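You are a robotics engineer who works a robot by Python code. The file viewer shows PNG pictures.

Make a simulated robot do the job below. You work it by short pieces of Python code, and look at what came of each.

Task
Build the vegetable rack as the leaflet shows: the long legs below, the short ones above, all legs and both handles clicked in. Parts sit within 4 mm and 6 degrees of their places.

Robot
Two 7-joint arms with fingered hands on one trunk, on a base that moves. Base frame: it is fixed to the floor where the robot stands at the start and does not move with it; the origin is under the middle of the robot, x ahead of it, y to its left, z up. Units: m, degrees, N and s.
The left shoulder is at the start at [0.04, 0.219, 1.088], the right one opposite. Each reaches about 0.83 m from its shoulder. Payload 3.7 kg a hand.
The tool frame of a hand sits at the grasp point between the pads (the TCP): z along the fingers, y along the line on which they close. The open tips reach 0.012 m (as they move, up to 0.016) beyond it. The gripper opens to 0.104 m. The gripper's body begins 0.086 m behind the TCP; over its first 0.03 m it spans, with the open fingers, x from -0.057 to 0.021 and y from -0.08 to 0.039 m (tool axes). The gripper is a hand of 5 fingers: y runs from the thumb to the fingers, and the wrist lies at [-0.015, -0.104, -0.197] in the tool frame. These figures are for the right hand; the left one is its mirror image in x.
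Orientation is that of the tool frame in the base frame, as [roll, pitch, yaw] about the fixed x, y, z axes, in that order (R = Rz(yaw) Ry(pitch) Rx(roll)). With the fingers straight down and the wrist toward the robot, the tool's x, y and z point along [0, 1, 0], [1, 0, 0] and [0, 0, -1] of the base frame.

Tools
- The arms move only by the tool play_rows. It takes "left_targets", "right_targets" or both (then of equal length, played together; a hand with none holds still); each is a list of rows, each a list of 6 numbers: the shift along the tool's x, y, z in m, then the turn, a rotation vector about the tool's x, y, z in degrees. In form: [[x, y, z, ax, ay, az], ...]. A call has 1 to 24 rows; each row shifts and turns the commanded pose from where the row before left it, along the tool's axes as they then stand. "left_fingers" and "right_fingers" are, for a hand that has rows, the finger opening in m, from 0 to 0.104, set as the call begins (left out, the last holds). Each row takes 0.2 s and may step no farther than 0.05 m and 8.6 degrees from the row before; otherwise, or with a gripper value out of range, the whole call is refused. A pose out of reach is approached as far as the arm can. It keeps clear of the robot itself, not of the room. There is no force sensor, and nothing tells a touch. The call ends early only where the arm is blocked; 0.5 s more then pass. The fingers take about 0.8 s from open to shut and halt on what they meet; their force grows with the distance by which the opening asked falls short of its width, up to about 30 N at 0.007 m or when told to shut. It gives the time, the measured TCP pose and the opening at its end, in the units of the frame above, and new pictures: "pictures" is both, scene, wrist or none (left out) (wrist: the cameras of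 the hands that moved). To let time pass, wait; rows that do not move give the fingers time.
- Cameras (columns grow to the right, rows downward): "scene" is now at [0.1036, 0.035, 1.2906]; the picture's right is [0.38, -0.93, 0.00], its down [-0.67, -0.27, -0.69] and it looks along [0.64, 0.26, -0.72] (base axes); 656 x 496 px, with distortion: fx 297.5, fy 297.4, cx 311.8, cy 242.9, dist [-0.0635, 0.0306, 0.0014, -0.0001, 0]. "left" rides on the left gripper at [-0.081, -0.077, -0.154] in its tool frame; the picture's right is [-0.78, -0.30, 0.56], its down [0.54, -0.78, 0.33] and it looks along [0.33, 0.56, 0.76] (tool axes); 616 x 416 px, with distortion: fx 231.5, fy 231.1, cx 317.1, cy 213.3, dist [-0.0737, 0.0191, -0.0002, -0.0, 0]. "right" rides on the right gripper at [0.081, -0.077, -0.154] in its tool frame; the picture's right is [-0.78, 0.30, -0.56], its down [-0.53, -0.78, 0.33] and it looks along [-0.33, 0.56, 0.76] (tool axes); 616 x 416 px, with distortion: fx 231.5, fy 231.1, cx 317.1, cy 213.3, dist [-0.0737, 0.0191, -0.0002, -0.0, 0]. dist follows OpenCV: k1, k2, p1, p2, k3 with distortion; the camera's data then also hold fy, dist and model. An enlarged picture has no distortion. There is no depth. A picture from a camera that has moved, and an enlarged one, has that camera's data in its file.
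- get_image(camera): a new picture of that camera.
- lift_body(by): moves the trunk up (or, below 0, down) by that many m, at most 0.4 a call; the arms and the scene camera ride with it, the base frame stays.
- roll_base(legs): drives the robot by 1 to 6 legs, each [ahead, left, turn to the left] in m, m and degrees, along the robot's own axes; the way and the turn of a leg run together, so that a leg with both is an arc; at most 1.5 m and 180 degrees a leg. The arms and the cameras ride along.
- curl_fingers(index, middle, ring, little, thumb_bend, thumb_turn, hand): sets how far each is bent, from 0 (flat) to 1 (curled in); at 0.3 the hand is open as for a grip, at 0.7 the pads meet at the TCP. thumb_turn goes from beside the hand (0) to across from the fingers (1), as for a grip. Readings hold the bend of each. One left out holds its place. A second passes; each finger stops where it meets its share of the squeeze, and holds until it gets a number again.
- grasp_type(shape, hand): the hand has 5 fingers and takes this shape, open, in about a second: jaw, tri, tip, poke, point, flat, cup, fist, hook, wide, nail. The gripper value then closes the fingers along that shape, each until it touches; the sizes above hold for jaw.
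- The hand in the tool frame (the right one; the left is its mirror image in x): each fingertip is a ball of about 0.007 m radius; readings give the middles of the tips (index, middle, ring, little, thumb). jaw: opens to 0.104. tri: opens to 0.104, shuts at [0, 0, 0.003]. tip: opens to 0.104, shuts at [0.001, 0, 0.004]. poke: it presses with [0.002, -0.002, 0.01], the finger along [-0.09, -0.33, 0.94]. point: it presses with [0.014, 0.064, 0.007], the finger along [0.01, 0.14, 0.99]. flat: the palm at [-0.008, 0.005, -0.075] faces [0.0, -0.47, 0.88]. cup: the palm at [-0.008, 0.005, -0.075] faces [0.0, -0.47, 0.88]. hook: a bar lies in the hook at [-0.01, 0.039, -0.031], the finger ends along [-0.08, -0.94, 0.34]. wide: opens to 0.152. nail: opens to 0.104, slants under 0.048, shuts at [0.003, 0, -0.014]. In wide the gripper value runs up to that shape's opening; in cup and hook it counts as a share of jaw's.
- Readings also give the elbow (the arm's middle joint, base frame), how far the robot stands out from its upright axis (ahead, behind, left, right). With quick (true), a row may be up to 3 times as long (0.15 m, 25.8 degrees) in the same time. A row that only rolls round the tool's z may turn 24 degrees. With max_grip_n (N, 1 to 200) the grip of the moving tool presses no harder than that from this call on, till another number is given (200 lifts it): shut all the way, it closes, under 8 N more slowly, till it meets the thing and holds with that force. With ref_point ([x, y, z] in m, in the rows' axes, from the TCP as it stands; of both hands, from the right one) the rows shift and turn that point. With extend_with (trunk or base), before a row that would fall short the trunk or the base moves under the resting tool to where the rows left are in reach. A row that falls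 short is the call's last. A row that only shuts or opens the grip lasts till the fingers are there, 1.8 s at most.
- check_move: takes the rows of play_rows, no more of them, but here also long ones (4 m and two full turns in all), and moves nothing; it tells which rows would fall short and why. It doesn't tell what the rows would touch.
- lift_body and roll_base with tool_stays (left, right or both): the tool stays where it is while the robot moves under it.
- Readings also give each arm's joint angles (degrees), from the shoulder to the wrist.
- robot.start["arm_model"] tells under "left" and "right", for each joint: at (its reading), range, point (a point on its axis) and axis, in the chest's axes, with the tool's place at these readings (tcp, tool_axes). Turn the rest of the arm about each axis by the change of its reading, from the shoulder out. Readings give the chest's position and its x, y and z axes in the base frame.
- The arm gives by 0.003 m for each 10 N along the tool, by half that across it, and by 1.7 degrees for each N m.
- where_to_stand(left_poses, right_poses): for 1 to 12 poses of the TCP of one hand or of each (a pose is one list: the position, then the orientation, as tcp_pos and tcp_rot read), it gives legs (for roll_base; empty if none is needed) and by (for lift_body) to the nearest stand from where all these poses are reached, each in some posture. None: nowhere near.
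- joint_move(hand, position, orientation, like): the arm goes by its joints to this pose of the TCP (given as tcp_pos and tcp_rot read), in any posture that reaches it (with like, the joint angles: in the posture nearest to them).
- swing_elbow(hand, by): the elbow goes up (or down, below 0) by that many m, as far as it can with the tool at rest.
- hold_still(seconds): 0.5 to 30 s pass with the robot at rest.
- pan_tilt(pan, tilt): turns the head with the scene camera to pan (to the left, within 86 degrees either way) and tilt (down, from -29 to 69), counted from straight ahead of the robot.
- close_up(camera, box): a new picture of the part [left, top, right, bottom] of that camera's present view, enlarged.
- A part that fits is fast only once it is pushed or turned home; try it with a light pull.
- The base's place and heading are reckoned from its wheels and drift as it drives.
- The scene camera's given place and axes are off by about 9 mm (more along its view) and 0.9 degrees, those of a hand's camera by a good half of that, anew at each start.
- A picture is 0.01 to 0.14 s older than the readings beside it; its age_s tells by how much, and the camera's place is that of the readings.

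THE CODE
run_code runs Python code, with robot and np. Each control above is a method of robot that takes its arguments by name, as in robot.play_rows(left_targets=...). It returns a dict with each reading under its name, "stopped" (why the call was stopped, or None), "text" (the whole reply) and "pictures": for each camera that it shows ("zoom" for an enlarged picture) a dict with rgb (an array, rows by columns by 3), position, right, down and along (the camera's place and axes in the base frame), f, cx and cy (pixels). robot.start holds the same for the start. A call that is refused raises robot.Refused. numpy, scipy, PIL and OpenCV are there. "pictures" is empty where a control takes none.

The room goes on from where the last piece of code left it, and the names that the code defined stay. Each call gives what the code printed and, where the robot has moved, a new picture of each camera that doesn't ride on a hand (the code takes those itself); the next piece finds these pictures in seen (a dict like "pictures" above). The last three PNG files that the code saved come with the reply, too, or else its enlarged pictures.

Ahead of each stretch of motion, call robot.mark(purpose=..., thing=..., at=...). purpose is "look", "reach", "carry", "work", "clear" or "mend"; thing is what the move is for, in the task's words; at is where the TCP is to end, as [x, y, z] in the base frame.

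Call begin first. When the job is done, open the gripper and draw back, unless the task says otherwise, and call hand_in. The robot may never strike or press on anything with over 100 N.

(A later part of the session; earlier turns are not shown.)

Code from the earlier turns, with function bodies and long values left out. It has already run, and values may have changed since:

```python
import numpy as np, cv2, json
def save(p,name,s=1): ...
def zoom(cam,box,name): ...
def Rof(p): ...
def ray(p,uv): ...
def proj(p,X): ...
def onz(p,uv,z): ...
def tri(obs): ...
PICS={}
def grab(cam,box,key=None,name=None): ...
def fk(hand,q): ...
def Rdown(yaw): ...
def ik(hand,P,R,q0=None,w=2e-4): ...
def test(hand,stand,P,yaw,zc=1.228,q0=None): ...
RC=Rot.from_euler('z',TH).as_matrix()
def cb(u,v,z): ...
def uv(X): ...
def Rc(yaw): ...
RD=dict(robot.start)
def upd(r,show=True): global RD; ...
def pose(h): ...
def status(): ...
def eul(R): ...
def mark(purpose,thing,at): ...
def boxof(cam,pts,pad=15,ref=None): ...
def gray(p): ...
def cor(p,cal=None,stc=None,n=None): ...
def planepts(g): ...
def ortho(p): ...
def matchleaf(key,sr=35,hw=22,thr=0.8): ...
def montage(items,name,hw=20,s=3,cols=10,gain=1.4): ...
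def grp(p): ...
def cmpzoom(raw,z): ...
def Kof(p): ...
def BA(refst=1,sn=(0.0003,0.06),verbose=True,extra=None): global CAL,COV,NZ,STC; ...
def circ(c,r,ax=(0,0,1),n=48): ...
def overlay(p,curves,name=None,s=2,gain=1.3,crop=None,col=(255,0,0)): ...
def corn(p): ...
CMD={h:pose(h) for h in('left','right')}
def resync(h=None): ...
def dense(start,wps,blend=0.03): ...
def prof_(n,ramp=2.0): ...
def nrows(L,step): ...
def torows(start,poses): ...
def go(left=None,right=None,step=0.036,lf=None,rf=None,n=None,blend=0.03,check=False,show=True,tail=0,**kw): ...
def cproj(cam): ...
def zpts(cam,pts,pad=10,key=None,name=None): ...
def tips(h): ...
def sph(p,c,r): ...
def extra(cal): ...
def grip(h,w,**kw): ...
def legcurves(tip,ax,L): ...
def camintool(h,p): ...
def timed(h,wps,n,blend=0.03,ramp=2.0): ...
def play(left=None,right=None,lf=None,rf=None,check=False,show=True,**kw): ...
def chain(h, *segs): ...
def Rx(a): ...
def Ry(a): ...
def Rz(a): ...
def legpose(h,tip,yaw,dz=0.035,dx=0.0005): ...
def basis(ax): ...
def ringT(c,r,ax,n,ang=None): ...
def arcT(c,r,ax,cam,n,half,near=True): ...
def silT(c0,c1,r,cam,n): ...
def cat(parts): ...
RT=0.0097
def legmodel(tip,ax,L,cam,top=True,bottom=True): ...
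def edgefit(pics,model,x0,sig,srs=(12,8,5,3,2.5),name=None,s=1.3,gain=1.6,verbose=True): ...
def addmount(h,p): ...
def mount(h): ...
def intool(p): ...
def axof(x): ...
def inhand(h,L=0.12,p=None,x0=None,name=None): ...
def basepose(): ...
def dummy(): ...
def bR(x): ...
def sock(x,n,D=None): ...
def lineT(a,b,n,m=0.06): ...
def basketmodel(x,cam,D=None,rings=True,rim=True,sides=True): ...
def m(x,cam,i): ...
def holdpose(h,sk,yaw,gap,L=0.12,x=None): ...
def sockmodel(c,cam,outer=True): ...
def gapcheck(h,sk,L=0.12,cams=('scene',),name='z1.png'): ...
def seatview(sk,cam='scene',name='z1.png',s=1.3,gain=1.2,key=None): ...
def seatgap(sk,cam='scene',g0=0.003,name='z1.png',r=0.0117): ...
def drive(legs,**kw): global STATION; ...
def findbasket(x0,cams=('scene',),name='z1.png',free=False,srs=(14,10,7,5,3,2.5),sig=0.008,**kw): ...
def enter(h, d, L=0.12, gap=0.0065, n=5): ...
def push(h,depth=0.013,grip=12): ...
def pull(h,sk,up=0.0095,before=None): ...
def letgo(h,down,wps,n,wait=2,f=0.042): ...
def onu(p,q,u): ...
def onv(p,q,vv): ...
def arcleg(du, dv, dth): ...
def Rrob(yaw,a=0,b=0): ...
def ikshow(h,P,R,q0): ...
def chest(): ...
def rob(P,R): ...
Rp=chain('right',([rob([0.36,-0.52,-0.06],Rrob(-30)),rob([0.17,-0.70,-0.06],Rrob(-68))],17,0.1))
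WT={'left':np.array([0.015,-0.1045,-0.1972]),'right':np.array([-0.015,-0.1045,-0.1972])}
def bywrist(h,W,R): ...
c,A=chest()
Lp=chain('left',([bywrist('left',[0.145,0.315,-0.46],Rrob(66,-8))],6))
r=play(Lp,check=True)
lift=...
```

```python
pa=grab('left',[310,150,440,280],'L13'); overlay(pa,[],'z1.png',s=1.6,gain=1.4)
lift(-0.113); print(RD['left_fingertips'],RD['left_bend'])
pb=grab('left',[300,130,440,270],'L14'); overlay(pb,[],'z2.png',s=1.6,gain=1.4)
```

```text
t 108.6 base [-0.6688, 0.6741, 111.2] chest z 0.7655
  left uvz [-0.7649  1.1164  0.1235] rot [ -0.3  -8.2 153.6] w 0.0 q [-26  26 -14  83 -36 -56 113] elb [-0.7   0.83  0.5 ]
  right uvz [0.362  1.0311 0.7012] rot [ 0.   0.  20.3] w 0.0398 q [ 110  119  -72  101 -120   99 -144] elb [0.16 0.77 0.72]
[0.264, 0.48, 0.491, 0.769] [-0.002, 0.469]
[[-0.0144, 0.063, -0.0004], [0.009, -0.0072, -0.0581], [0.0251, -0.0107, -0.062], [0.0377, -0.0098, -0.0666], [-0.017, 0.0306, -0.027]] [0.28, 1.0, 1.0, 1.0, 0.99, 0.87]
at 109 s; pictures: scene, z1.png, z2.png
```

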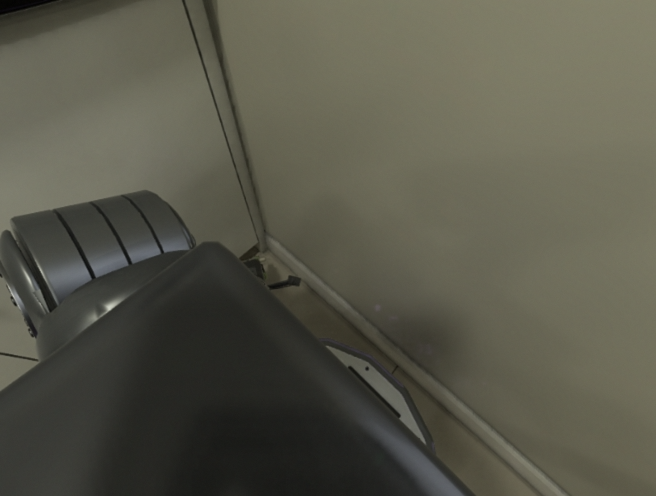

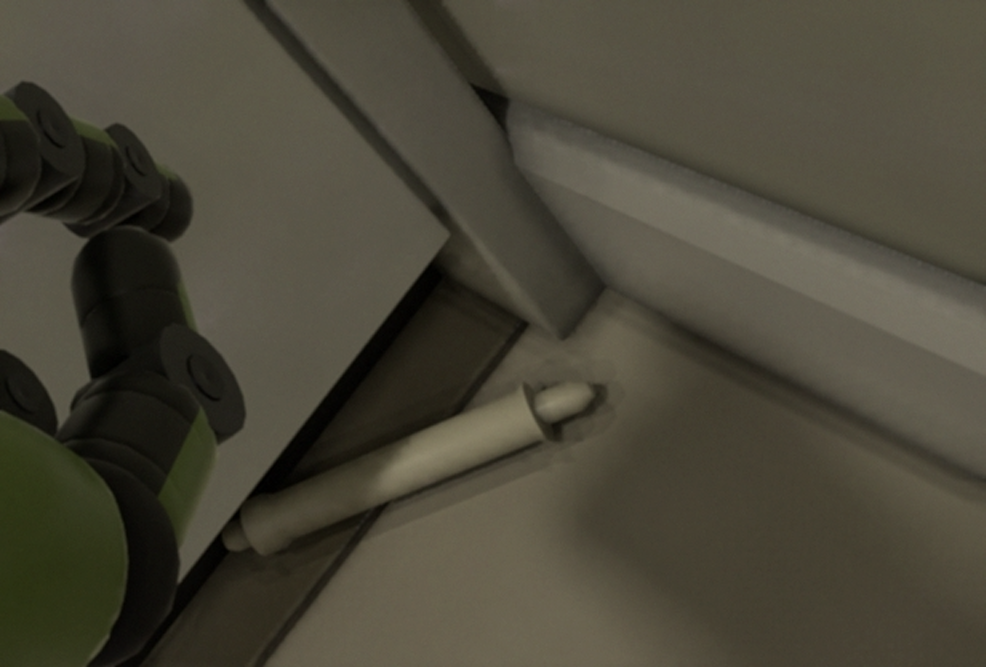

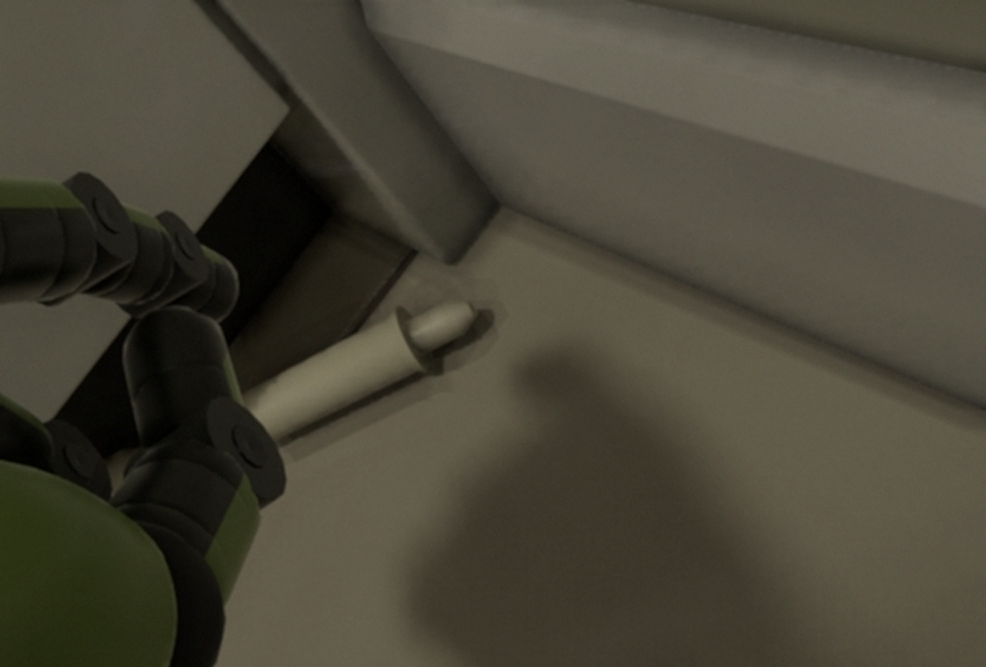

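```python
A_,B_=cor(pa),cor(pb); k=1/1.6
for nm,a,b in [('door corner',(449,233),(290,108)),('panel inner foot',(562,340),(452,265)),('panel/skirt foot',(606,286),(502,203)),('tip',(594,393),(474,315)),('flange far rim',(526,385),(399,308)),('flange near rim',(553,440),(427,371))]:
    X,e=tri([(A_,np.array(a)*k),(B_,np.array(b)*k)]); print(nm,uv(X),e,'| floor',uv(onz(B_,np.array(b)*k,0.0 if 'foot' in nm else 0.0117)))
print('skirt',uv(onz(B_,np.array((980,408))*k,0)),'inner flange',uv(onz(A_,np.array((250,525))*k,0.0117)))
def flat(x): return np.array([x[0],x[1],x[2]]),RC@np.array([np.cos(x[3]),np.sin(x[3]),0])
def floormodel(x,cam,i,L=0.12):
    tip=cb(*x[:3]); ax=flat(x)[1]
    return cat([silT(tip-ax*0.03,tip-ax*(L+0.005),RT,cam,20),arcT(tip-ax*0.0195,0.0117,ax,cam,16,100),silT(tip-ax*0.007,tip-ax*0.017,0.0056,cam,4),arcT(tip,0.003,ax,cam,6,80,near=False),arcT(tip-ax*(0.0195+L),0.0117,ax,cam,10,80)])
t0=uv(onz(B_,np.array((474,315))*k,0.0117))
FLG=edgefit([A_,B_],floormodel,[t0[0],t0[1],0.0117,np.radians(54)],[.003,.003,.003,.05],srs=(8,6,4,3),name='z1.png',s=1.2); print(FLG[:3],np.degrees(FLG[3]))
FT=np.array([-0.0141,0.0638,-0.001])
def byfinger(X,head,a): R=Rc(head)@Rx(a); return np.array(X)-R@FT,R
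tip=cb(*FLG[:3]); ax=flat(FLG)[1]; far=np.cross([0,0,1.],ax)
F0=tip-ax*0.008+far*0.016; print('finger start',uv(F0))
for head,a in((155,-8),(155,-4),(155,0)):
    P,R=byfinger(F0,head,a); c,A=chest(); W=A.T@(P+R@WT['left']-c); print(head,a,'wrist rob',W,'dist',np.linalg.norm(W-[0.04,0.219,0]),'cam',uv(P+R@[-0.082,-0.077,-0.154]))
    play(chain('left',([(P+[0,0,0.03],R),(P,R)],8)),check=True)
```

```text
door corner [-0.8905  1.2145  0.0899] [0.0002, 0.0002] | floor [-0.9991  1.2459  0.0117]
panel inner foot [-0.8941  1.2206 -0.0042] [0.0, 0.0] | floor [-0.8903  1.2195  0.    ]
panel/skirt foot [-0.8926  1.2466 -0.0038] [0.0003, 0.0003] | floor [-0.889   1.2454  0.    ]
tip [-0.8641  1.2067  0.0069] [0.0005, 0.0005] | floor [-0.8603  1.2051  0.0117]
flange far rim [-0.8809  1.1954  0.0178] [0.0005, 0.0005] | floor [-0.8867  1.1961  0.0117]
flange near rim [-0.8662  1.1849  0.0063] [0.0008, 0.0008] | floor [-0.8618  1.1832  0.0117]
skirt [-0.7368  1.2409  0.    ] inner flange [-0.9476  1.0914  0.0117]
  fit: inliers 115 of 160, med 0.44 px sd [0.6 0.2 0.7 3.1]
[-0.8656  1.2071  0.0083] 54.53563707002253
finger start [-0.8833  1.2098  0.0083]
155 -8 wrist rob [ 0.2021  0.3824 -0.5873] dist 0.6307764999773546 cam [-0.7089  1.2035  0.1402]
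left hand would fall short: row 7, 8 (row 7: the arm is stretched; short by 0.012 m and 0.0 degrees; no clear posture reaches the last pose from here; with extend_with the robot looks for a place from which the rows are in reach)
left fingertips at the last pose, as now bent (base frame): [[-1.29, 0.76, 0.007], [-1.213, 0.734, 0.055], [-1.21, 0.718, 0.058], [-1.209, 0.706, 0.063], [-1.254, 0.762, 0.029]]
155 -4 wrist rob [ 0.2069  0.3938 -0.5742] dist 0.6230033549640277 cam [-0.7176  1.2075  0.1511]
left hand would fall short: row 7, 8 (row 7: the arm is stretched; short by 0.004 m and 0.0 degrees; no clear posture reaches the last pose from here; with extend_with the robot looks for a place from which the rows are in reach)
left fingertips at the last pose, as now bent (base frame): [[-1.29, 0.76, 0.007], [-1.216, 0.734, 0.06], [-1.214, 0.718, 0.064], [-1.214, 0.706, 0.068], [-1.256, 0.762, 0.032]]
155 0 wrist rob [ 0.2121  0.4061 -0.562 ] dist 0.6168209591664835 cam [-0.727   1.2119  0.1613]
left hand would fall short: row 8 (row 8: the arm is stretched; short by 0.006 m and 0.0 degrees; no clear posture reaches the last pose from here; with extend_with the robot looks for a place from which the rows are in reach)
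left fingertips at the last pose, as now bent (base frame): [[-1.29, 0.76, 0.007], [-1.22, 0.735, 0.065], [-1.218, 0.718, 0.069], [-1.218, 0.706, 0.074], [-1.257, 0.762, 0.034]]
at 109 s; pictures: scene, z1.png
```

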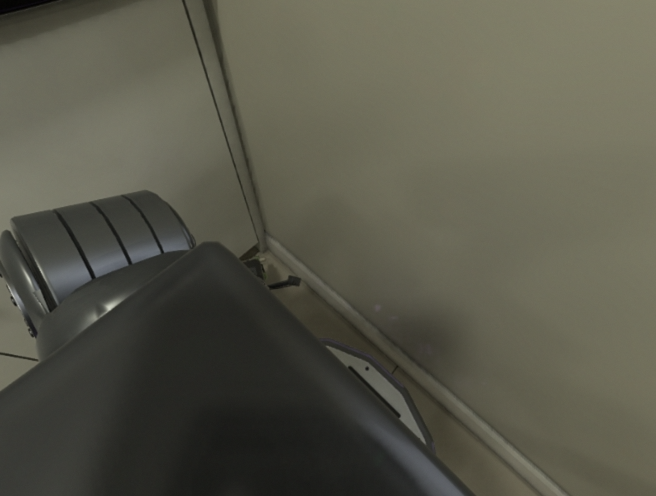

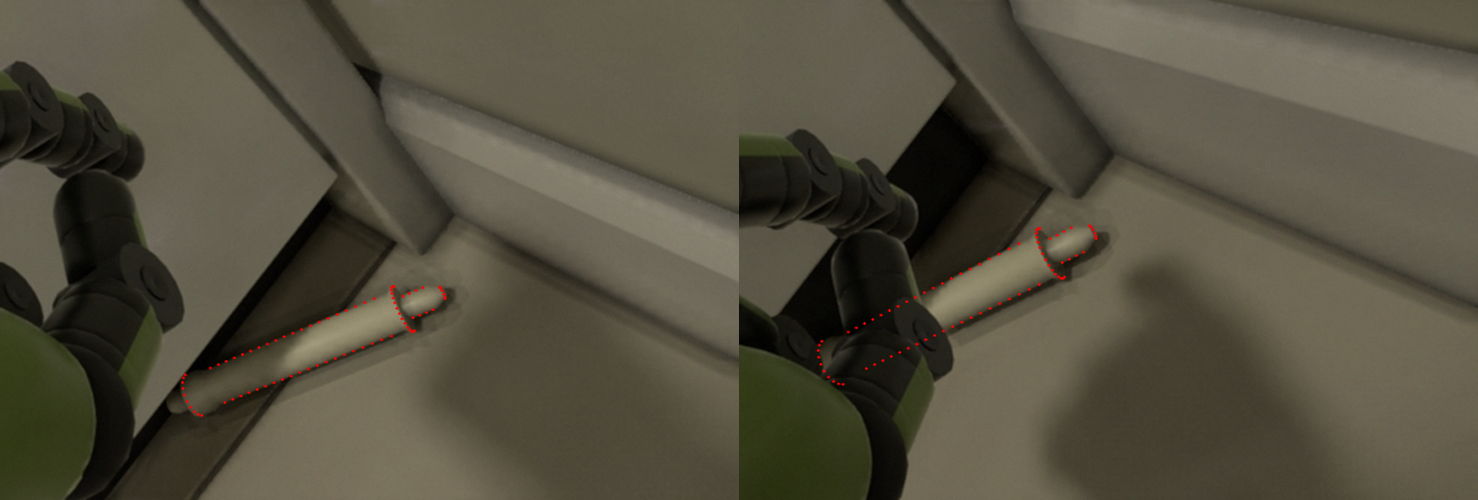

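```python
pre=byfinger(cb(-0.842,1.183,0.055),153,-2)
Lp=chain('left',([pre],6,))
r=play(Lp,check=True)
if r['text'].startswith('every row'):
    play(Lp)
    keep=CMD['left']
    drive([[0.045,0.05,0]],tool_stays='left'); print(RD['stands out'])
pc_=grab('left',[260,130,420,290],'L15'); overlay(pc_,[],'z1.png',s=1.6,gain=1.4)
```

```text
every row is in reach
left fingertips at the last pose, as now bent (base frame): [[-1.241, 0.751, 0.054], [-1.171, 0.723, 0.109], [-1.169, 0.707, 0.113], [-1.169, 0.695, 0.118], [-1.208, 0.752, 0.08]]
t 110.8 base [-0.6688, 0.6741, 111.2] chest z 0.7654
  left uvz [-0.7913  1.1406  0.0514] rot [ -0.4  -2.3 153.2] w 0.0 q [-12  24 -16  56 -32 -39 113] elb [-0.69  0.9   0.48]
  right uvz [0.3629 1.0323 0.7006] rot [ 0.   0.  20.3] w 0.0398 q [ 110  119  -72  101 -120   98 -144] elb [0.16 0.77 0.72]
   left meas-cmd uvz mm [ 0.3 -0.9 -0.4] deg [0.49 0.09 0.2 ]
t 113.1 base [-0.7308, 0.6977, 111.2] chest z 0.7665
  left uvz [-0.7903  1.1443  0.0502] rot [ -0.4  -2.3 153.1] w 0.0 q [-20  21 -17  64 -39 -45 119] elb [-0.72  0.91  0.48]
  right uvz [0.3147 1.0792 0.6993] rot [ 0.   0.1 20. ] w 0.0398 q [ 110  119  -72  101 -120   98 -144] elb [0.11 0.82 0.72]
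  base uv [-0.3936  0.9306] station 6
[0.26, 0.48, 0.468, 0.769]
at 113 s; pictures: scene, z1.png
```

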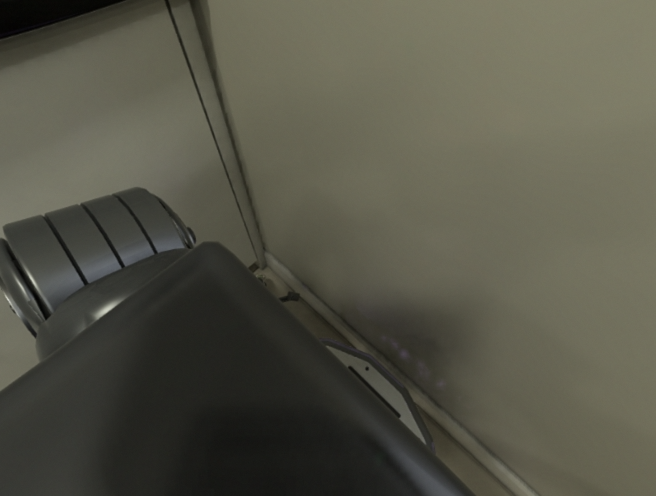

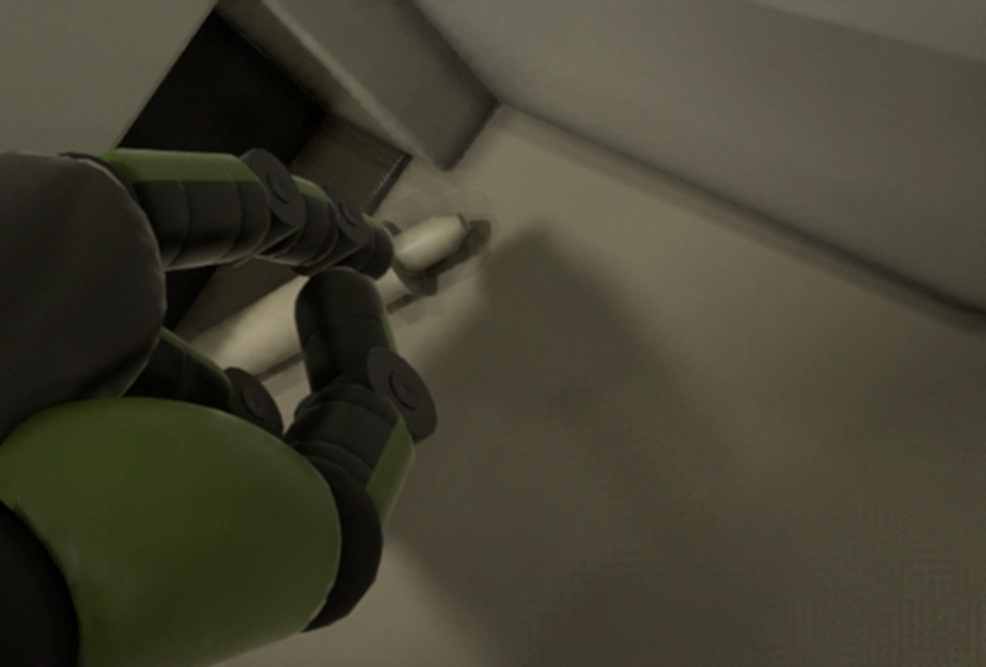

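```python
C_=cor(pc_)
tp=uv(onz(C_,np.array((464,226))*k,0.0083)); ft=uv(onz(C_,np.array((447,171))*k,-0.0035)); sk2=uv(onz(C_,np.array((500,103))*k,-0.0035))
print('tip',tp,'foot',ft,'skirt',sk2, 'near rim',uv(onz(C_,np.array((420,292))*k,0.0083)))
P,R=pose('left'); print('finger',uv(P+R@FT), 'proj',proj(C_,P+R@FT)*1.6)
tip=cb(*tp); ax=flat(FLG)[1]; far=np.cross([0,0,1.],ax)
F0=tip-ax*0.008+far*0.0165; print('finger start',uv(F0),'to foot',np.linalg.norm(uv(F0)[:2]-ft[:2]))
hov=byfinger(F0+[0,0,0.024]-far*0.003,153,-4)
Lp=chain('left',([(hov[0]+[0,0,0.004]-far*0.02,hov[1]),hov],6,0.01))
r=play(Lp,check=True)
if r['text'].startswith('every row'):
    play(Lp)
pd_=grab('left',[260,130,380,260],'L16'); P,R=pose('left'); print('finger',uv(P+R@FT))
overlay(cor(pd_),[sph(cor(pd_),P+R@FT,0.007),sph(cor(pd_),F0,0.007),[tip,cb(*ft)]],'z1.png',s=1.6,gain=1.8)
```

```text
tip [-0.8645  1.2085  0.0083] foot [-0.8938  1.2225 -0.0035] skirt [-0.8917  1.2478 -0.0035] near rim [-0.864   1.1871  0.0083]
finger [-0.8407  1.1856  0.0539] proj [[369.9322 256.1175]]
finger start [-0.8826  1.2116  0.0083] to foot 0.015601563980233279
every row is in reach
left fingertips at the last pose, as now bent (base frame): [[-1.288, 0.76, 0.033], [-1.215, 0.732, 0.085], [-1.213, 0.716, 0.089], [-1.213, 0.704, 0.094], [-1.254, 0.761, 0.057]]
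t 114.6 base [-0.7307, 0.6977, 111.2] chest z 0.7665
  left uvz [-0.8297  1.1676  0.0269] rot [ -0.5  -3.9 153. ] w 0.0 q [-10  21 -17  47 -45 -36 125] elb [-0.72  0.95  0.47]
  right uvz [0.3147 1.0793 0.6993] rot [ 0.   0.1 20.1] w 0.0398 q [ 110  119  -72  101 -120   98 -144] elb [0.11 0.82 0.72]
   left meas-cmd uvz mm [ 0.2 -0.9  0. ] deg [ 0.4  -0.32 -0.  ]
finger [-0.88    1.2089  0.0324]
at 115 s; pictures: scene, z1.png
```

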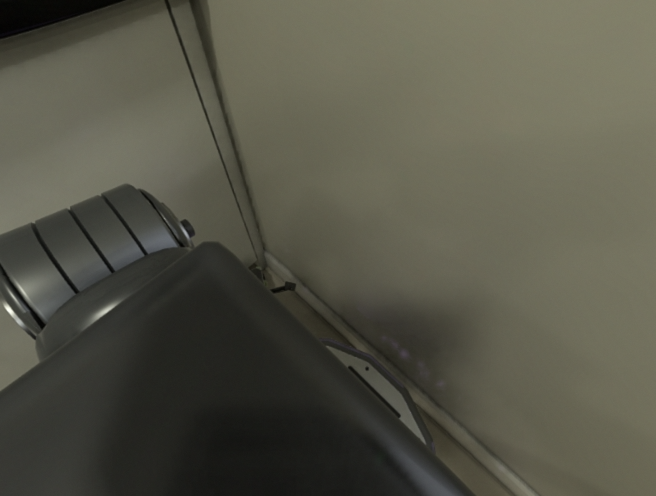

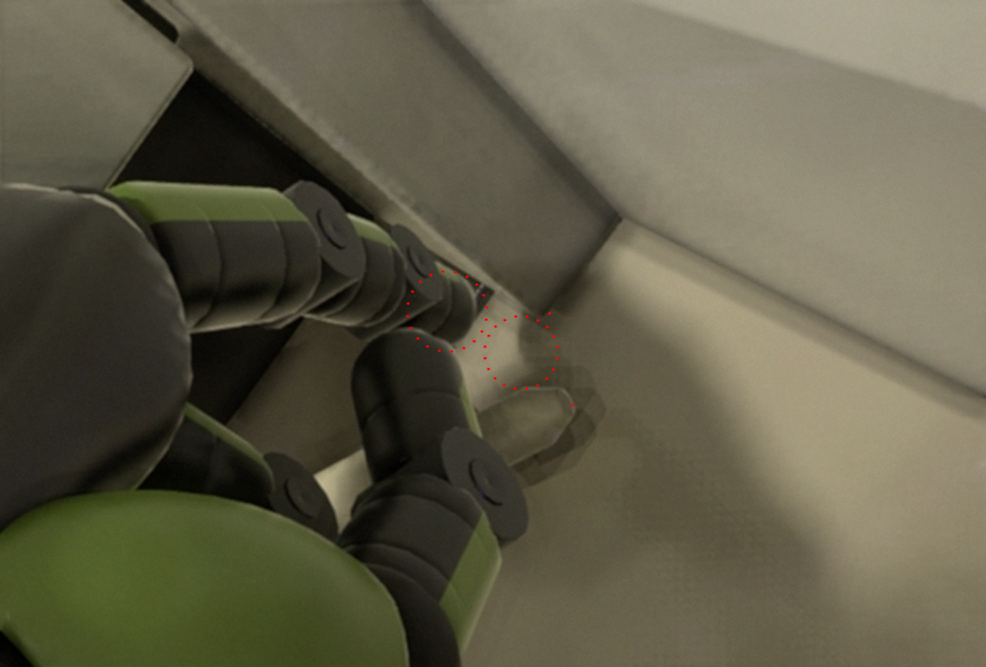

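```python
F1=F0.copy(); F1[2]=0.0065; F1=F1-far*0.001+ax*0.001
dn=byfinger(F1,153,-4)
play(chain('left',([(dn[0]+[0,0,0.014],dn[1]),dn],5,0.005)))
pd_=grab('left',[260,130,380,260],'L17'); P,R=pose('left'); print('finger',uv(P+R@FT),RD['left_fingertips'])
overlay(cor(pd_),[sph(cor(pd_),P+R@FT,0.007),[tip,cb(*ft)]],'z1.png',s=1.6,gain=1.8)
```

```text
t 116.0 base [-0.7307, 0.6977, 111.2] chest z 0.7665
  left uvz [-0.8295  1.1689  0.0026] rot [ -0.5  -4.  153. ] w 0.0 q [ -2  18 -20  30 -56 -31 139] elb [-0.7   0.99  0.46]
  right uvz [0.3147 1.0793 0.6993] rot [ 0.   0.1 20.1] w 0.0398 q [ 110  119  -72  101 -120   98 -144] elb [0.11 0.82 0.72]
   left meas-cmd uvz mm [ 1.5 -1.5  1.5] deg [ 0.45 -0.23  0.  ]
finger [-0.8798  1.2103  0.0082] [[-0.0144, 0.063, -0.0004], [0.009, -0.0072, -0.0581], [0.0251, -0.0107, -0.062], [0.0377, -0.0098, -0.0666], [-0.017, 0.0306, -0.027]]
at 116 s; pictures: scene, z1.png
```

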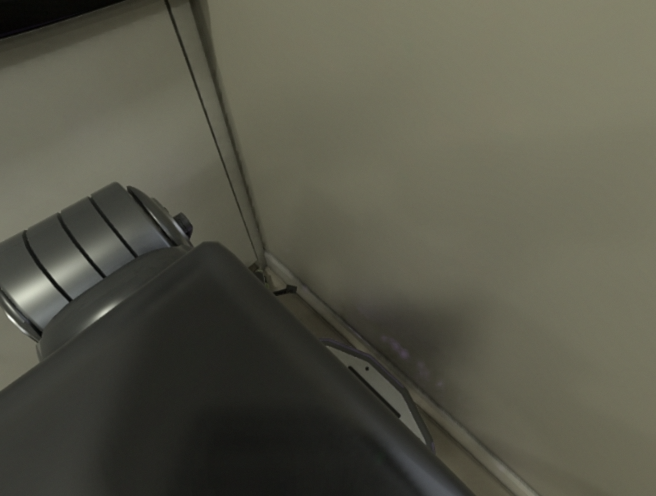

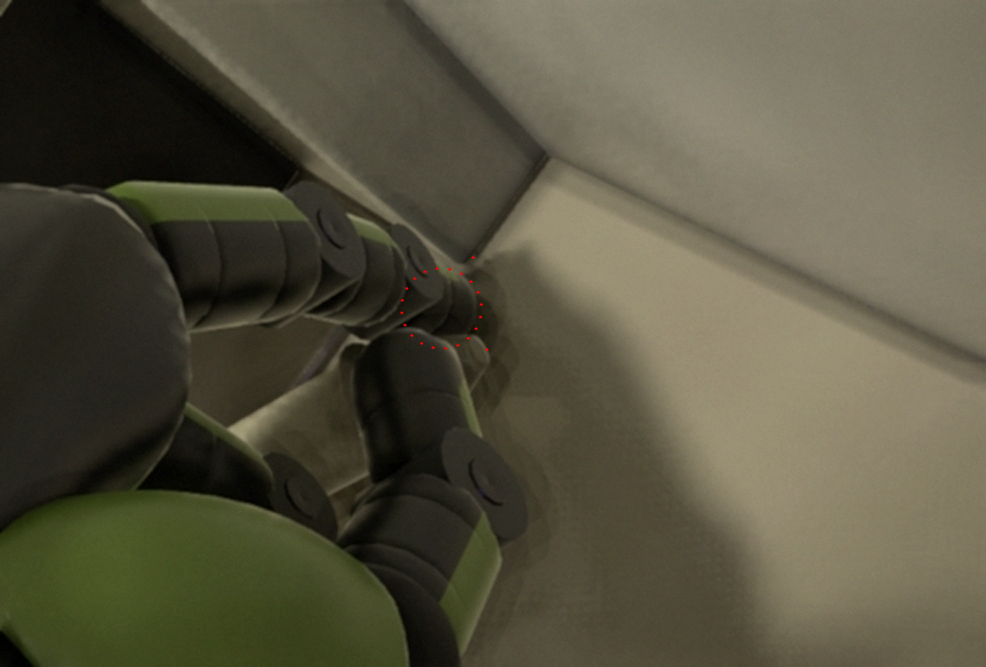

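```python
F2=F1-far*0.05-ax*0.002-[0,0,0.0015]
n=13; Lp=[byfinger(F1+(F2-F1)*t,153-2*t,-4+12*t) for t in prof_(n)]
r=play(Lp,check=True)
if r['text'].startswith('every row'): play(Lp)
pd_=grab('left',[220,130,400,310],'L18'); P,R=pose('left'); print('finger',uv(P+R@FT))
t2=tip-far*0.047
overlay(cor(pd_),[floormodel(np.r_[uv(t2),FLG[3]],pd_['position'],0)[0]],'z1.png',s=1.6,gain=1.8)
```

```text
every row is in reach
left fingertips at the last pose, as now bent (base frame): [[-1.241, 0.749, 0.005], [-1.182, 0.72, 0.072], [-1.181, 0.704, 0.077], [-1.183, 0.692, 0.081], [-1.212, 0.749, 0.037]]
t 119.0 base [-0.7307, 0.6977, 111.2] chest z 0.7665
  left uvz [-0.7938  1.1377  0.0129] rot [ -0.1   7.4 151.3] w 0.0 q [-14  22 -18  51 -26 -32 110] elb [-0.73  0.94  0.47]
  right uvz [0.3147 1.0793 0.6993] rot [ 0.   0.1 20.1] w 0.0398 q [ 110  119  -72  101 -120   98 -144] elb [0.11 0.82 0.72]
   left meas-cmd uvz mm [-0.7 -0.4  0. ] deg [0.38 0.48 0.3 ]
finger [-0.8427  1.1806  0.0057]
at 119 s; pictures: scene, z1.png
```

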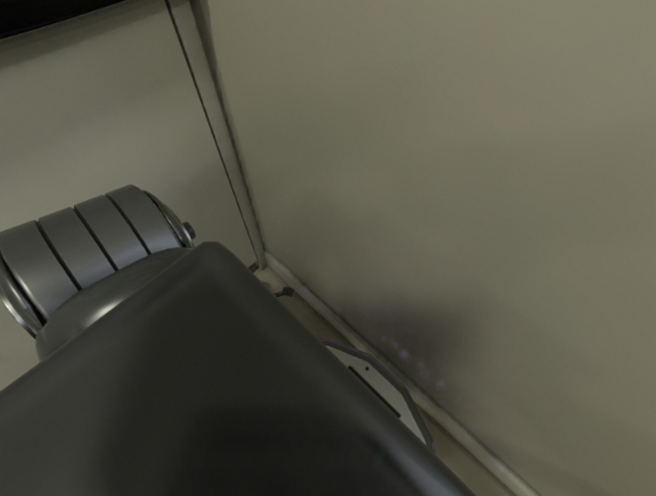

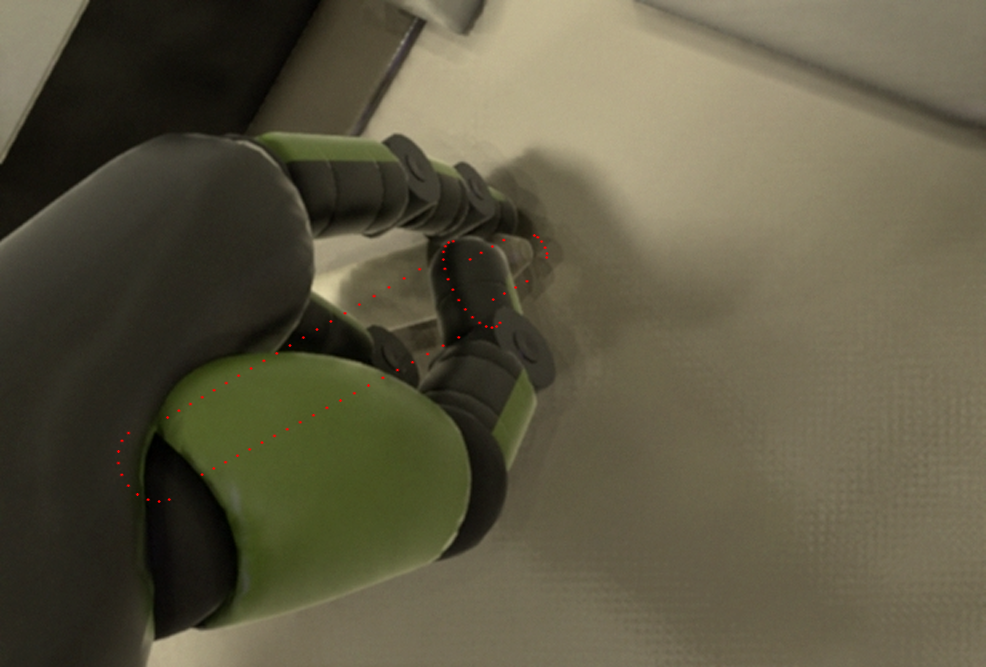

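```python
D_=cor(pd_)
a=uv(onz(D_,np.array((529,252))*k,0.0083)); b=uv(onz(D_,np.array((375,300))*k,0.0083)); print(a,b,np.degrees(np.arctan2(*(a-b)[1::-1])))
x=edgefit([D_],floormodel,[a[0],a[1],0.0083,np.arctan2(*(a-b)[1::-1])],[.002,.002,.0001,.1],srs=(6,4,3),name='z1.png',s=1.4,gain=2); print(x[:3],np.degrees(x[3]), 'inner tip',x[:2]-0.159*np.array([np.cos(x[3]),np.sin(x[3])]))
```

```text
[-0.8279  1.1789  0.0083] [-0.8625  1.1475  0.0083] 42.16130151834825
  fit: inliers 28 of 80, med 1.06 px sd [0.3 0.2 0.1 4.5]
[-0.8293  1.1789  0.0083] 42.040855797205964 inner tip [-0.9474  1.0725]
at 119 s; pictures: z1.png
```

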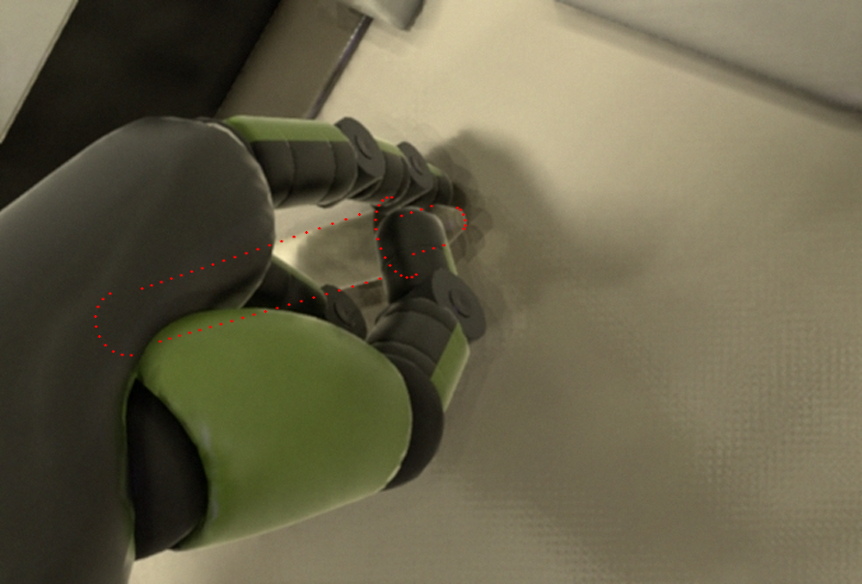

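```python
tip=cb(*x[:3]); ax=flat(x)[1]; far=np.cross([0,0,1.],ax)
Pc,Rcm=CMD['left']; Fa=Pc+Rcm@FT
Fb=tip-ax*0.012+far*0.027; Fb[2]=0.010
Fc=tip-ax*0.068+far*0.025; Fc[2]=0.010
Fd=Fc-far*0.002; Fd[2]=0.007
print(uv(Fa),uv(Fb),uv(Fc))
Lp=chain('left',([byfinger(Fb,153,8),byfinger(Fc,169,4),byfinger(Fd,169,4)],10,0.008))
r=play(Lp,check=True)
if r['text'].startswith('every row'): play(Lp)
pd_=grab('left',[240,130,420,310],'L19'); P,R=pose('left'); print('finger',uv(P+R@FT))
overlay(cor(pd_),[floormodel(x,pd_['position'],0)[0]],'z1.png',s=1.6,gain=1.8)
```

```text
[-0.8417  1.1812  0.005 ] [-0.8563  1.191   0.01  ] [-0.8966  1.152   0.01  ]
every row is in reach
left fingertips at the last pose, as now bent (base frame): [[-1.279, 0.7, 0.007], [-1.208, 0.691, 0.07], [-1.202, 0.676, 0.074], [-1.2, 0.665, 0.079], [-1.249, 0.709, 0.036]]
t 121.3 base [-0.7307, 0.6977, 111.2] chest z 0.7665
  left uvz [-0.8355  1.1242  0.0119] rot [ -0.4   3.9 168.8] w 0.0 q [-12  20 -11  45 -28 -36 120] elb [-0.72  0.95  0.47]
  right uvz [0.3147 1.0793 0.6993] rot [ 0.   0.1 20.1] w 0.0398 q [ 110  119  -72  101 -120   98 -144] elb [0.11 0.82 0.72]
   left meas-cmd uvz mm [-0.2 -0.3  1.4] deg [ 0.41  0.02 -0.2 ]
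finger [-0.8953  1.1504  0.0087]
at 121 s; pictures: scene, z1.png
```

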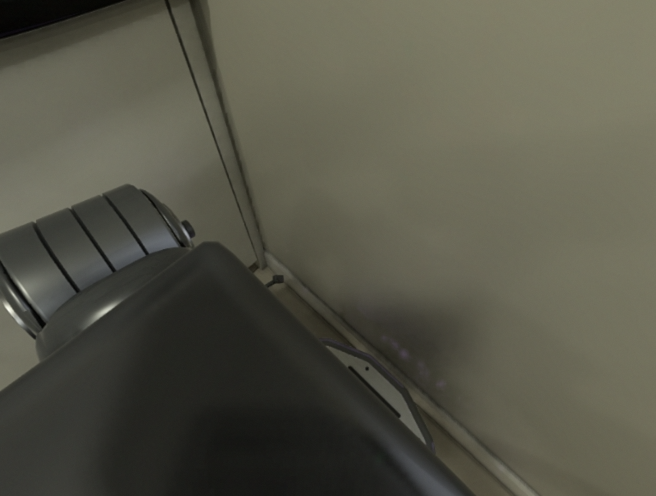

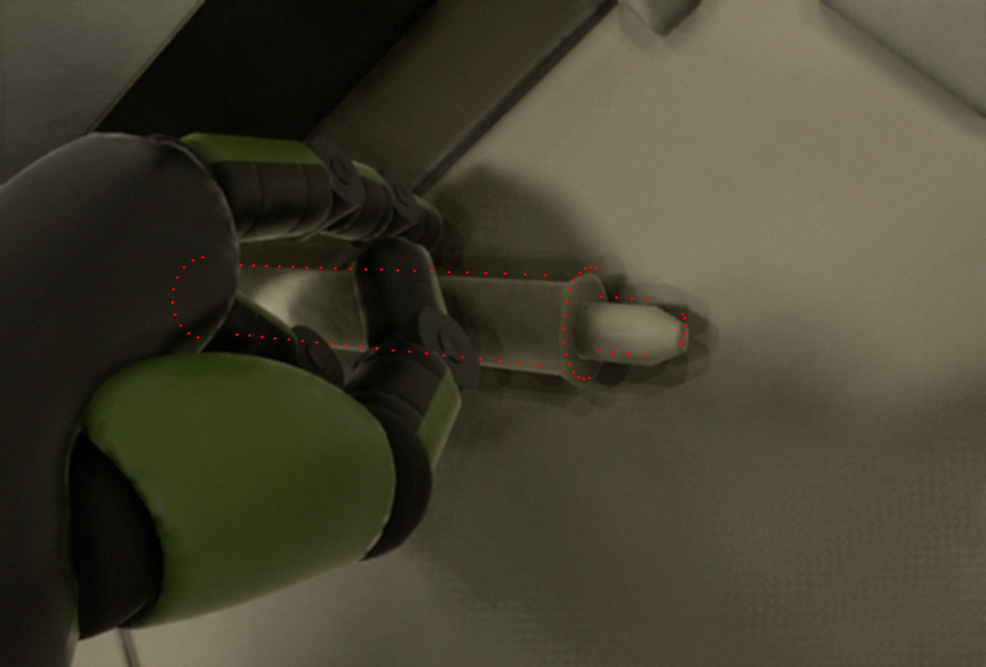

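```python
Fe=Fd+cb(0.74,-0.67,0)*0.135; Fe[2]=0.005; Fd2=Fd.copy(); Fd2[2]=0.0055
Lp=[byfinger(Fd2+(Fe-Fd2)*t,169-24*t,4+16*t) for t in prof_(24,4.0)]
r=play(Lp,check=True)
if r['text'].startswith('every row'): play(Lp)
pd_=grab('left',[240,130,440,330],'L20'); P,R=pose('left'); print('finger',uv(P+R@FT))
overlay(cor(pd_),[],'z1.png',s=1.6,gain=1.8)
```

```text
every row is in reach
left fingertips at the last pose, as now bent (base frame): [[-1.149, 0.655, 0.005], [-1.109, 0.624, 0.083], [-1.111, 0.608, 0.088], [-1.115, 0.597, 0.092], [-1.129, 0.655, 0.041]]
t 126.6 base [-0.7307, 0.6977, 111.2] chest z 0.7672
  left uvz [-0.7564  1.0162  0.0264] rot [ -0.7  18.8 144.8] w 0.0961 q [-30  29 -22  65 -16 -27 106] elb [-0.76  0.86  0.51]
  right uvz [0.3148 1.0791 0.6992] rot [ 0.   0.1 20.1] w 0.0398 q [ 110  119  -73  101 -120   98 -144] elb [0.11 0.82 0.72]
   left meas-cmd uvz mm [-2.4  2.3  0.5] deg [1.26 0.58 0.01]
finger [-0.7979  1.0628  0.007 ]
at 127 s; pictures: scene, z1.png
```

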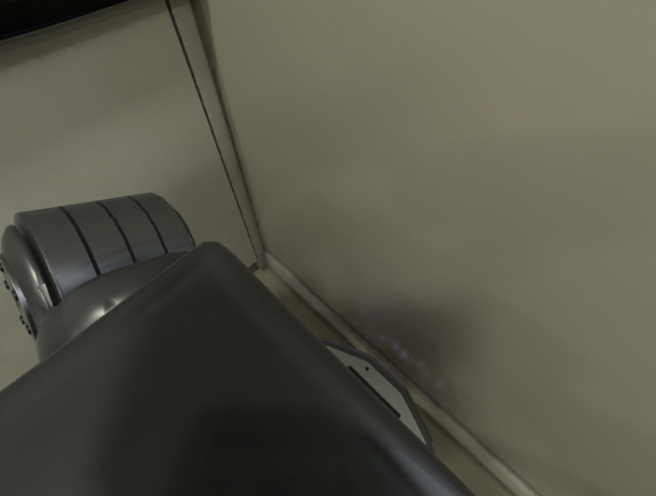

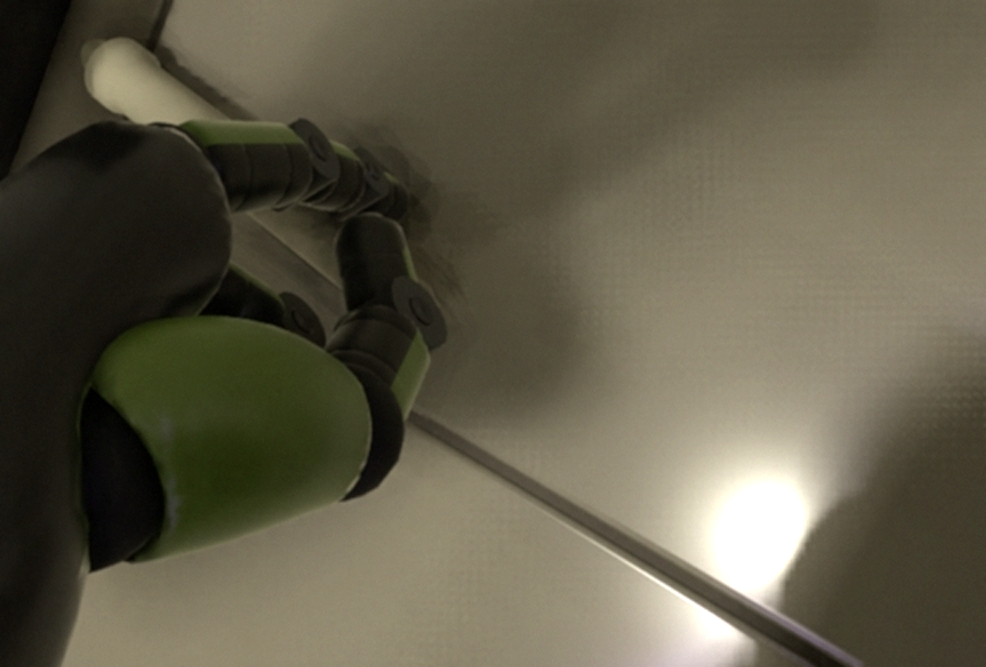

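```python
D_=cor(pd_)
print('inner flange',uv(onz(D_,np.array((120,76))*k,0.0083)),'tube',uv(onz(D_,np.array((190,125))*k,0.0083)),RD['left_fingertips'],RD['left_bend'])
Pc,Rcm=CMD['left']; Fa=Pc+Rcm@FT
Lp=chain('left',([byfinger(Fa+[0,0,0.03],145,20),byfinger(Fa+cb(0.0,-0.02,0.095),115,10)],8,0.02))
r=play(Lp,check=True)
if r['text'].startswith('every row'): play(Lp)
pd_=cproj('left'); overlay(cor(pd_),[],'z1.png',s=1.8,gain=1.6)
```

```text
inner flange [-0.9117  1.0645  0.0083] tube [-0.875   1.0586  0.0083] [[-0.013, 0.063, 0.0], [0.009, -0.0072, -0.0581], [0.0251, -0.0107, -0.062], [0.0377, -0.0098, -0.0666], [-0.017, 0.0306, -0.027]] [0.28, 1.0, 1.0, 1.0, 0.99, 0.87]
every row is in reach
left fingertips at the last pose, as now bent (base frame): [[-1.143, 0.636, 0.1], [-1.113, 0.58, 0.168], [-1.122, 0.567, 0.173], [-1.13, 0.558, 0.178], [-1.12, 0.621, 0.132]]
t 129.2 base [-0.7307, 0.6977, 111.2] chest z 0.7675
  left uvz [-0.7808  0.9757  0.109 ] rot [  0.1   9.7 115.3] w 0.0002 q [-52  34 -12  85 -48 -20 108] elb [-0.8   0.79  0.59]
  right uvz [0.3147 1.0793 0.6993] rot [ 0.   0.1 20.1] w 0.0398 q [ 110  119  -73  101 -120   98 -144] elb [0.11 0.82 0.72]
   left meas-cmd uvz mm [ 0.7 -1.3 -1.1] deg [0.23 0.22 0.3 ]
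at 129 s; pictures: scene, z1.png
```

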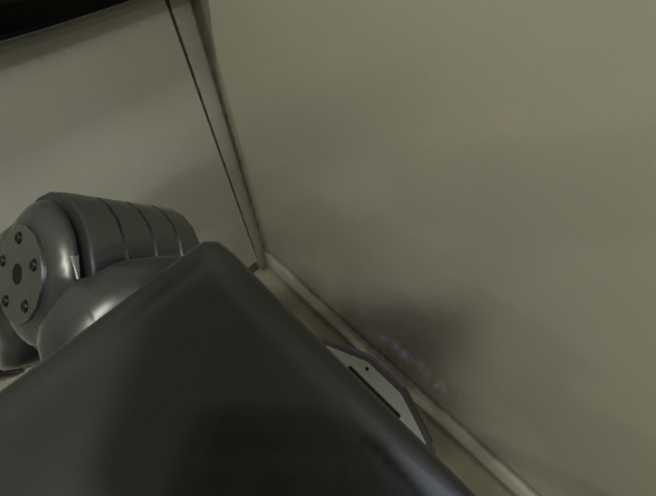

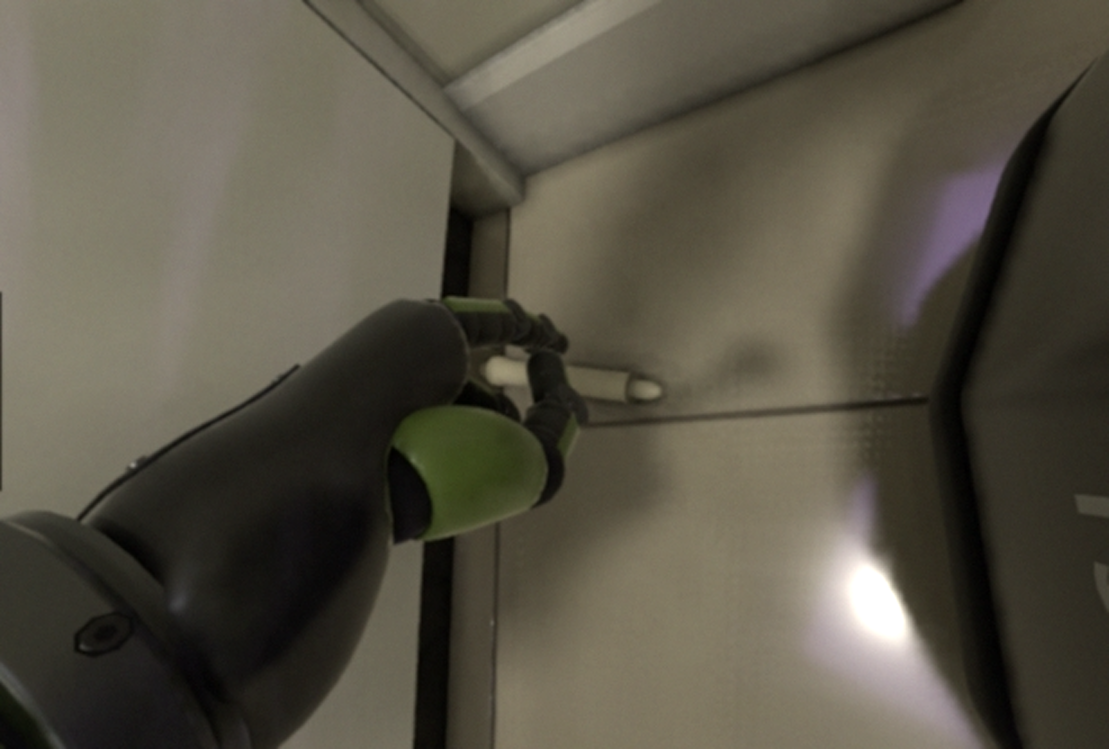

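```python
p=grab('left',[255,170,385,250],'L21'); D_=cor(p); r0=cor(pd_)
a=uv(onz(r0,np.array((661,391))/1.8,0.0083)); b=uv(onz(r0,np.array((495,371))/1.8,0.0083))
x=edgefit([D_],floormodel,[a[0],a[1],0.0083,np.arctan2(*(a-b)[1::-1])],[.003,.003,.002,.05],srs=(9,6,4,3),name='z1.png',s=1.5,gain=2); print(x[:3],np.degrees(x[3]), 'inner tip',x[:2]-0.159*np.array([np.cos(x[3]),np.sin(x[3])]))
print('door foot line',[uv(onz(r0,np.array(q)/1.8,0.09)) for q in[(454,150),(440,300),(416,740)]],RD['stands out'])
tip=cb(*x[:3]); ax=flat(x)[1]; head=np.degrees(x[3])+90
for s_,a_,b_ in((0.045,0,0),(0.045,8,0),(0.052,8,0)):
    R=Rc(head)@Rx(a_); P=tip-ax*s_-R@[0,0,0.001]; c,A=chest(); W=A.T@(P+R@WT['left']-c)
    print(s_,a_,'tcp',uv(P),'wrist rob',W,'dist',np.linalg.norm(W-[0.04,0.219,0]),'little',uv(P+R@[0.058,0.03,-0.07]),'cam rob',A.T@(P+R@[-0.082,-0.077,-0.154]-c))
    play(chain('left',([(P+[0,0,0.05],R),(P,R)],8)),check=True)
```

```text
fit: inliers 60 of 80, med 0.60 px sd [0.3 0.2 0.6 1.7]
[-0.7732  1.0255  0.0126] -14.533339229433548 inner tip [-0.9271  1.0654]
door foot line [array([-0.888 ,  1.2075,  0.09  ]), array([-0.8917,  1.0882,  0.09  ]), array([-0.8963,  0.8322,  0.09  ])] [0.26, 0.48, 0.464, 0.769]
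0.045 0 tcp [-0.8167  1.0368  0.0136] wrist rob [-0.0113  0.4646 -0.5571] dist 0.610988979206165 little [-0.8654  1.0804  0.0836] cam rob [-0.005   0.3639 -0.6002]
every row is in reach
left fingertips at the last pose, as now bent (base frame): [[-1.158, 0.691, 0.014], [-1.169, 0.618, 0.072], [-1.184, 0.613, 0.076], [-1.196, 0.611, 0.081], [-1.149, 0.66, 0.041]]
0.045 8 tcp [-0.8167  1.0369  0.0136] wrist rob [ 0.0167  0.4586 -0.5446] dist 0.5954012161974709 little [-0.8629  1.0897  0.0788] cam rob [ 0.0168  0.3593 -0.5911]
every row is in reach
left fingertips at the last pose, as now bent (base frame): [[-1.158, 0.691, 0.006], [-1.17, 0.626, 0.073], [-1.185, 0.621, 0.077], [-1.197, 0.62, 0.082], [-1.15, 0.663, 0.037]]
0.052 8 tcp [-0.8235  1.0387  0.0136] wrist rob [ 0.0181  0.4654 -0.5446] dist 0.5981426761081547 little [-0.8697  1.0914  0.0788] cam rob [ 0.0183  0.3661 -0.5911]
every row is in reach
left fingertips at the last pose, as now bent (base frame): [[-1.165, 0.689, 0.006], [-1.177, 0.625, 0.073], [-1.192, 0.62, 0.077], [-1.204, 0.619, 0.082], [-1.157, 0.662, 0.037]]
at 129 s; pictures: scene, z1.png
```

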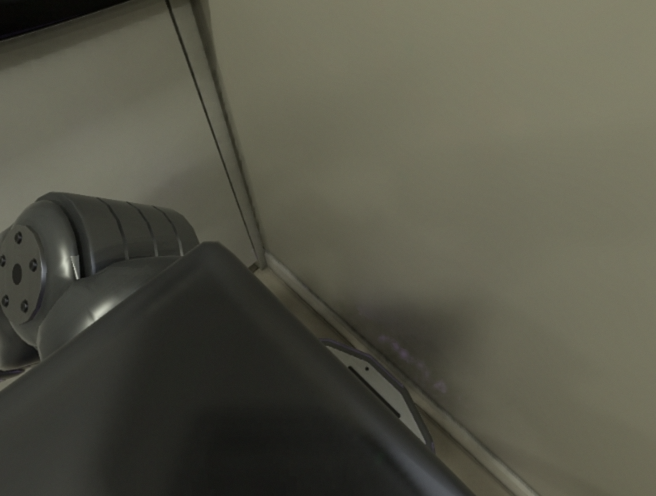

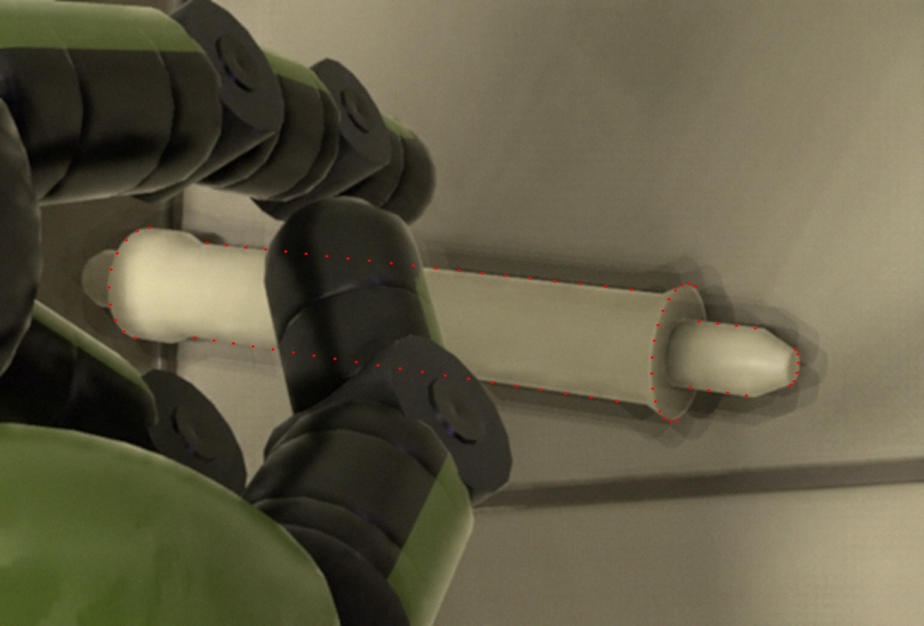

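```python
upd(robot.grasp_type(shape='jaw',hand='left'),False)
def floorgrasp(x,dh=4,a=5,b=9,s_=0.048):
    tip=cb(*x[:3]); ax=flat(x)[1]; R=Rc(np.degrees(x[3])+90+dh)@Rx(a)@Ry(b); P=tip-ax*s_-R@[0,-0.0007,0.002]; return P,R
for b in(9,-9):
    P,R=floorgrasp(x,b=b); print(b,'wrist',uv(P+R@WT['left']))
b=9 if uv(floorgrasp(x,b=9)[0]+floorgrasp(x,b=9)[1]@WT['left'])[0]>-0.83 else -9
P,R=floorgrasp(x,b=b)
Lp=chain('left',([(P+[0,0,0.045]+cb(0.006,0,0),R)],8))
r=play(Lp,check=True)
if r['text'].startswith('every row'): play(Lp,lf=0.042); print(RD['stands out'])
p=grab('left',[255,190,400,300],'L22'); D_=cor(p)
x2=edgefit([cor(PICS['L21']),D_],floormodel,x,[.003,.003,.002,.05],srs=(9,6,4,3),name='z1.png',s=1.2,gain=2); print(x2[:3],np.degrees(x2[3]))
x3=edgefit([D_],floormodel,x2,[.003,.003,.002,.05],srs=(6,4,3)); print(x3[:3],np.degrees(x3[3]))
```

```text
9 wrist [-0.8193  0.9499  0.22  ]
-9 wrist [-0.8806  0.9609  0.2153]
every row is in reach
left fingertips at the last pose, as now bent (base frame): [[-1.166, 0.687, 0.051], [-1.182, 0.682, 0.053], [-1.198, 0.679, 0.06], [-1.209, 0.672, 0.078], [-1.144, 0.572, 0.063]]
t 132.3 base [-0.7307, 0.6977, 111.2] chest z 0.7669
  left uvz [-0.8101  1.0394  0.0609] rot [ 9.1  4.4 79.5] w 0.0427 q [-36  14  19  63 -77  20  70] elb [-0.7   0.82  0.51]
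  right uvz [0.3147 1.0793 0.6993] rot [ 0.   0.1 20.1] w 0.0398 q [ 110  119  -73  101 -120   98 -144] elb [0.11 0.82 0.73]
   left meas-cmd uvz mm [3.1 1.1 1.4] deg [0.57 0.02 0.04]
[0.26, 0.48, 0.466, 0.769]
  fit: inliers 107 of 160, med 0.55 px sd [0.2 0.1 0.4 1.3]
[-0.7735  1.0255  0.0124] -14.47030164330753
  fit: inliers 57 of 80, med 0.27 px sd [0.3 0.3 0.9 1.9]
[-0.7737  1.0255  0.0123] -14.490252598300025
at 132 s; pictures: scene, z1.png
```

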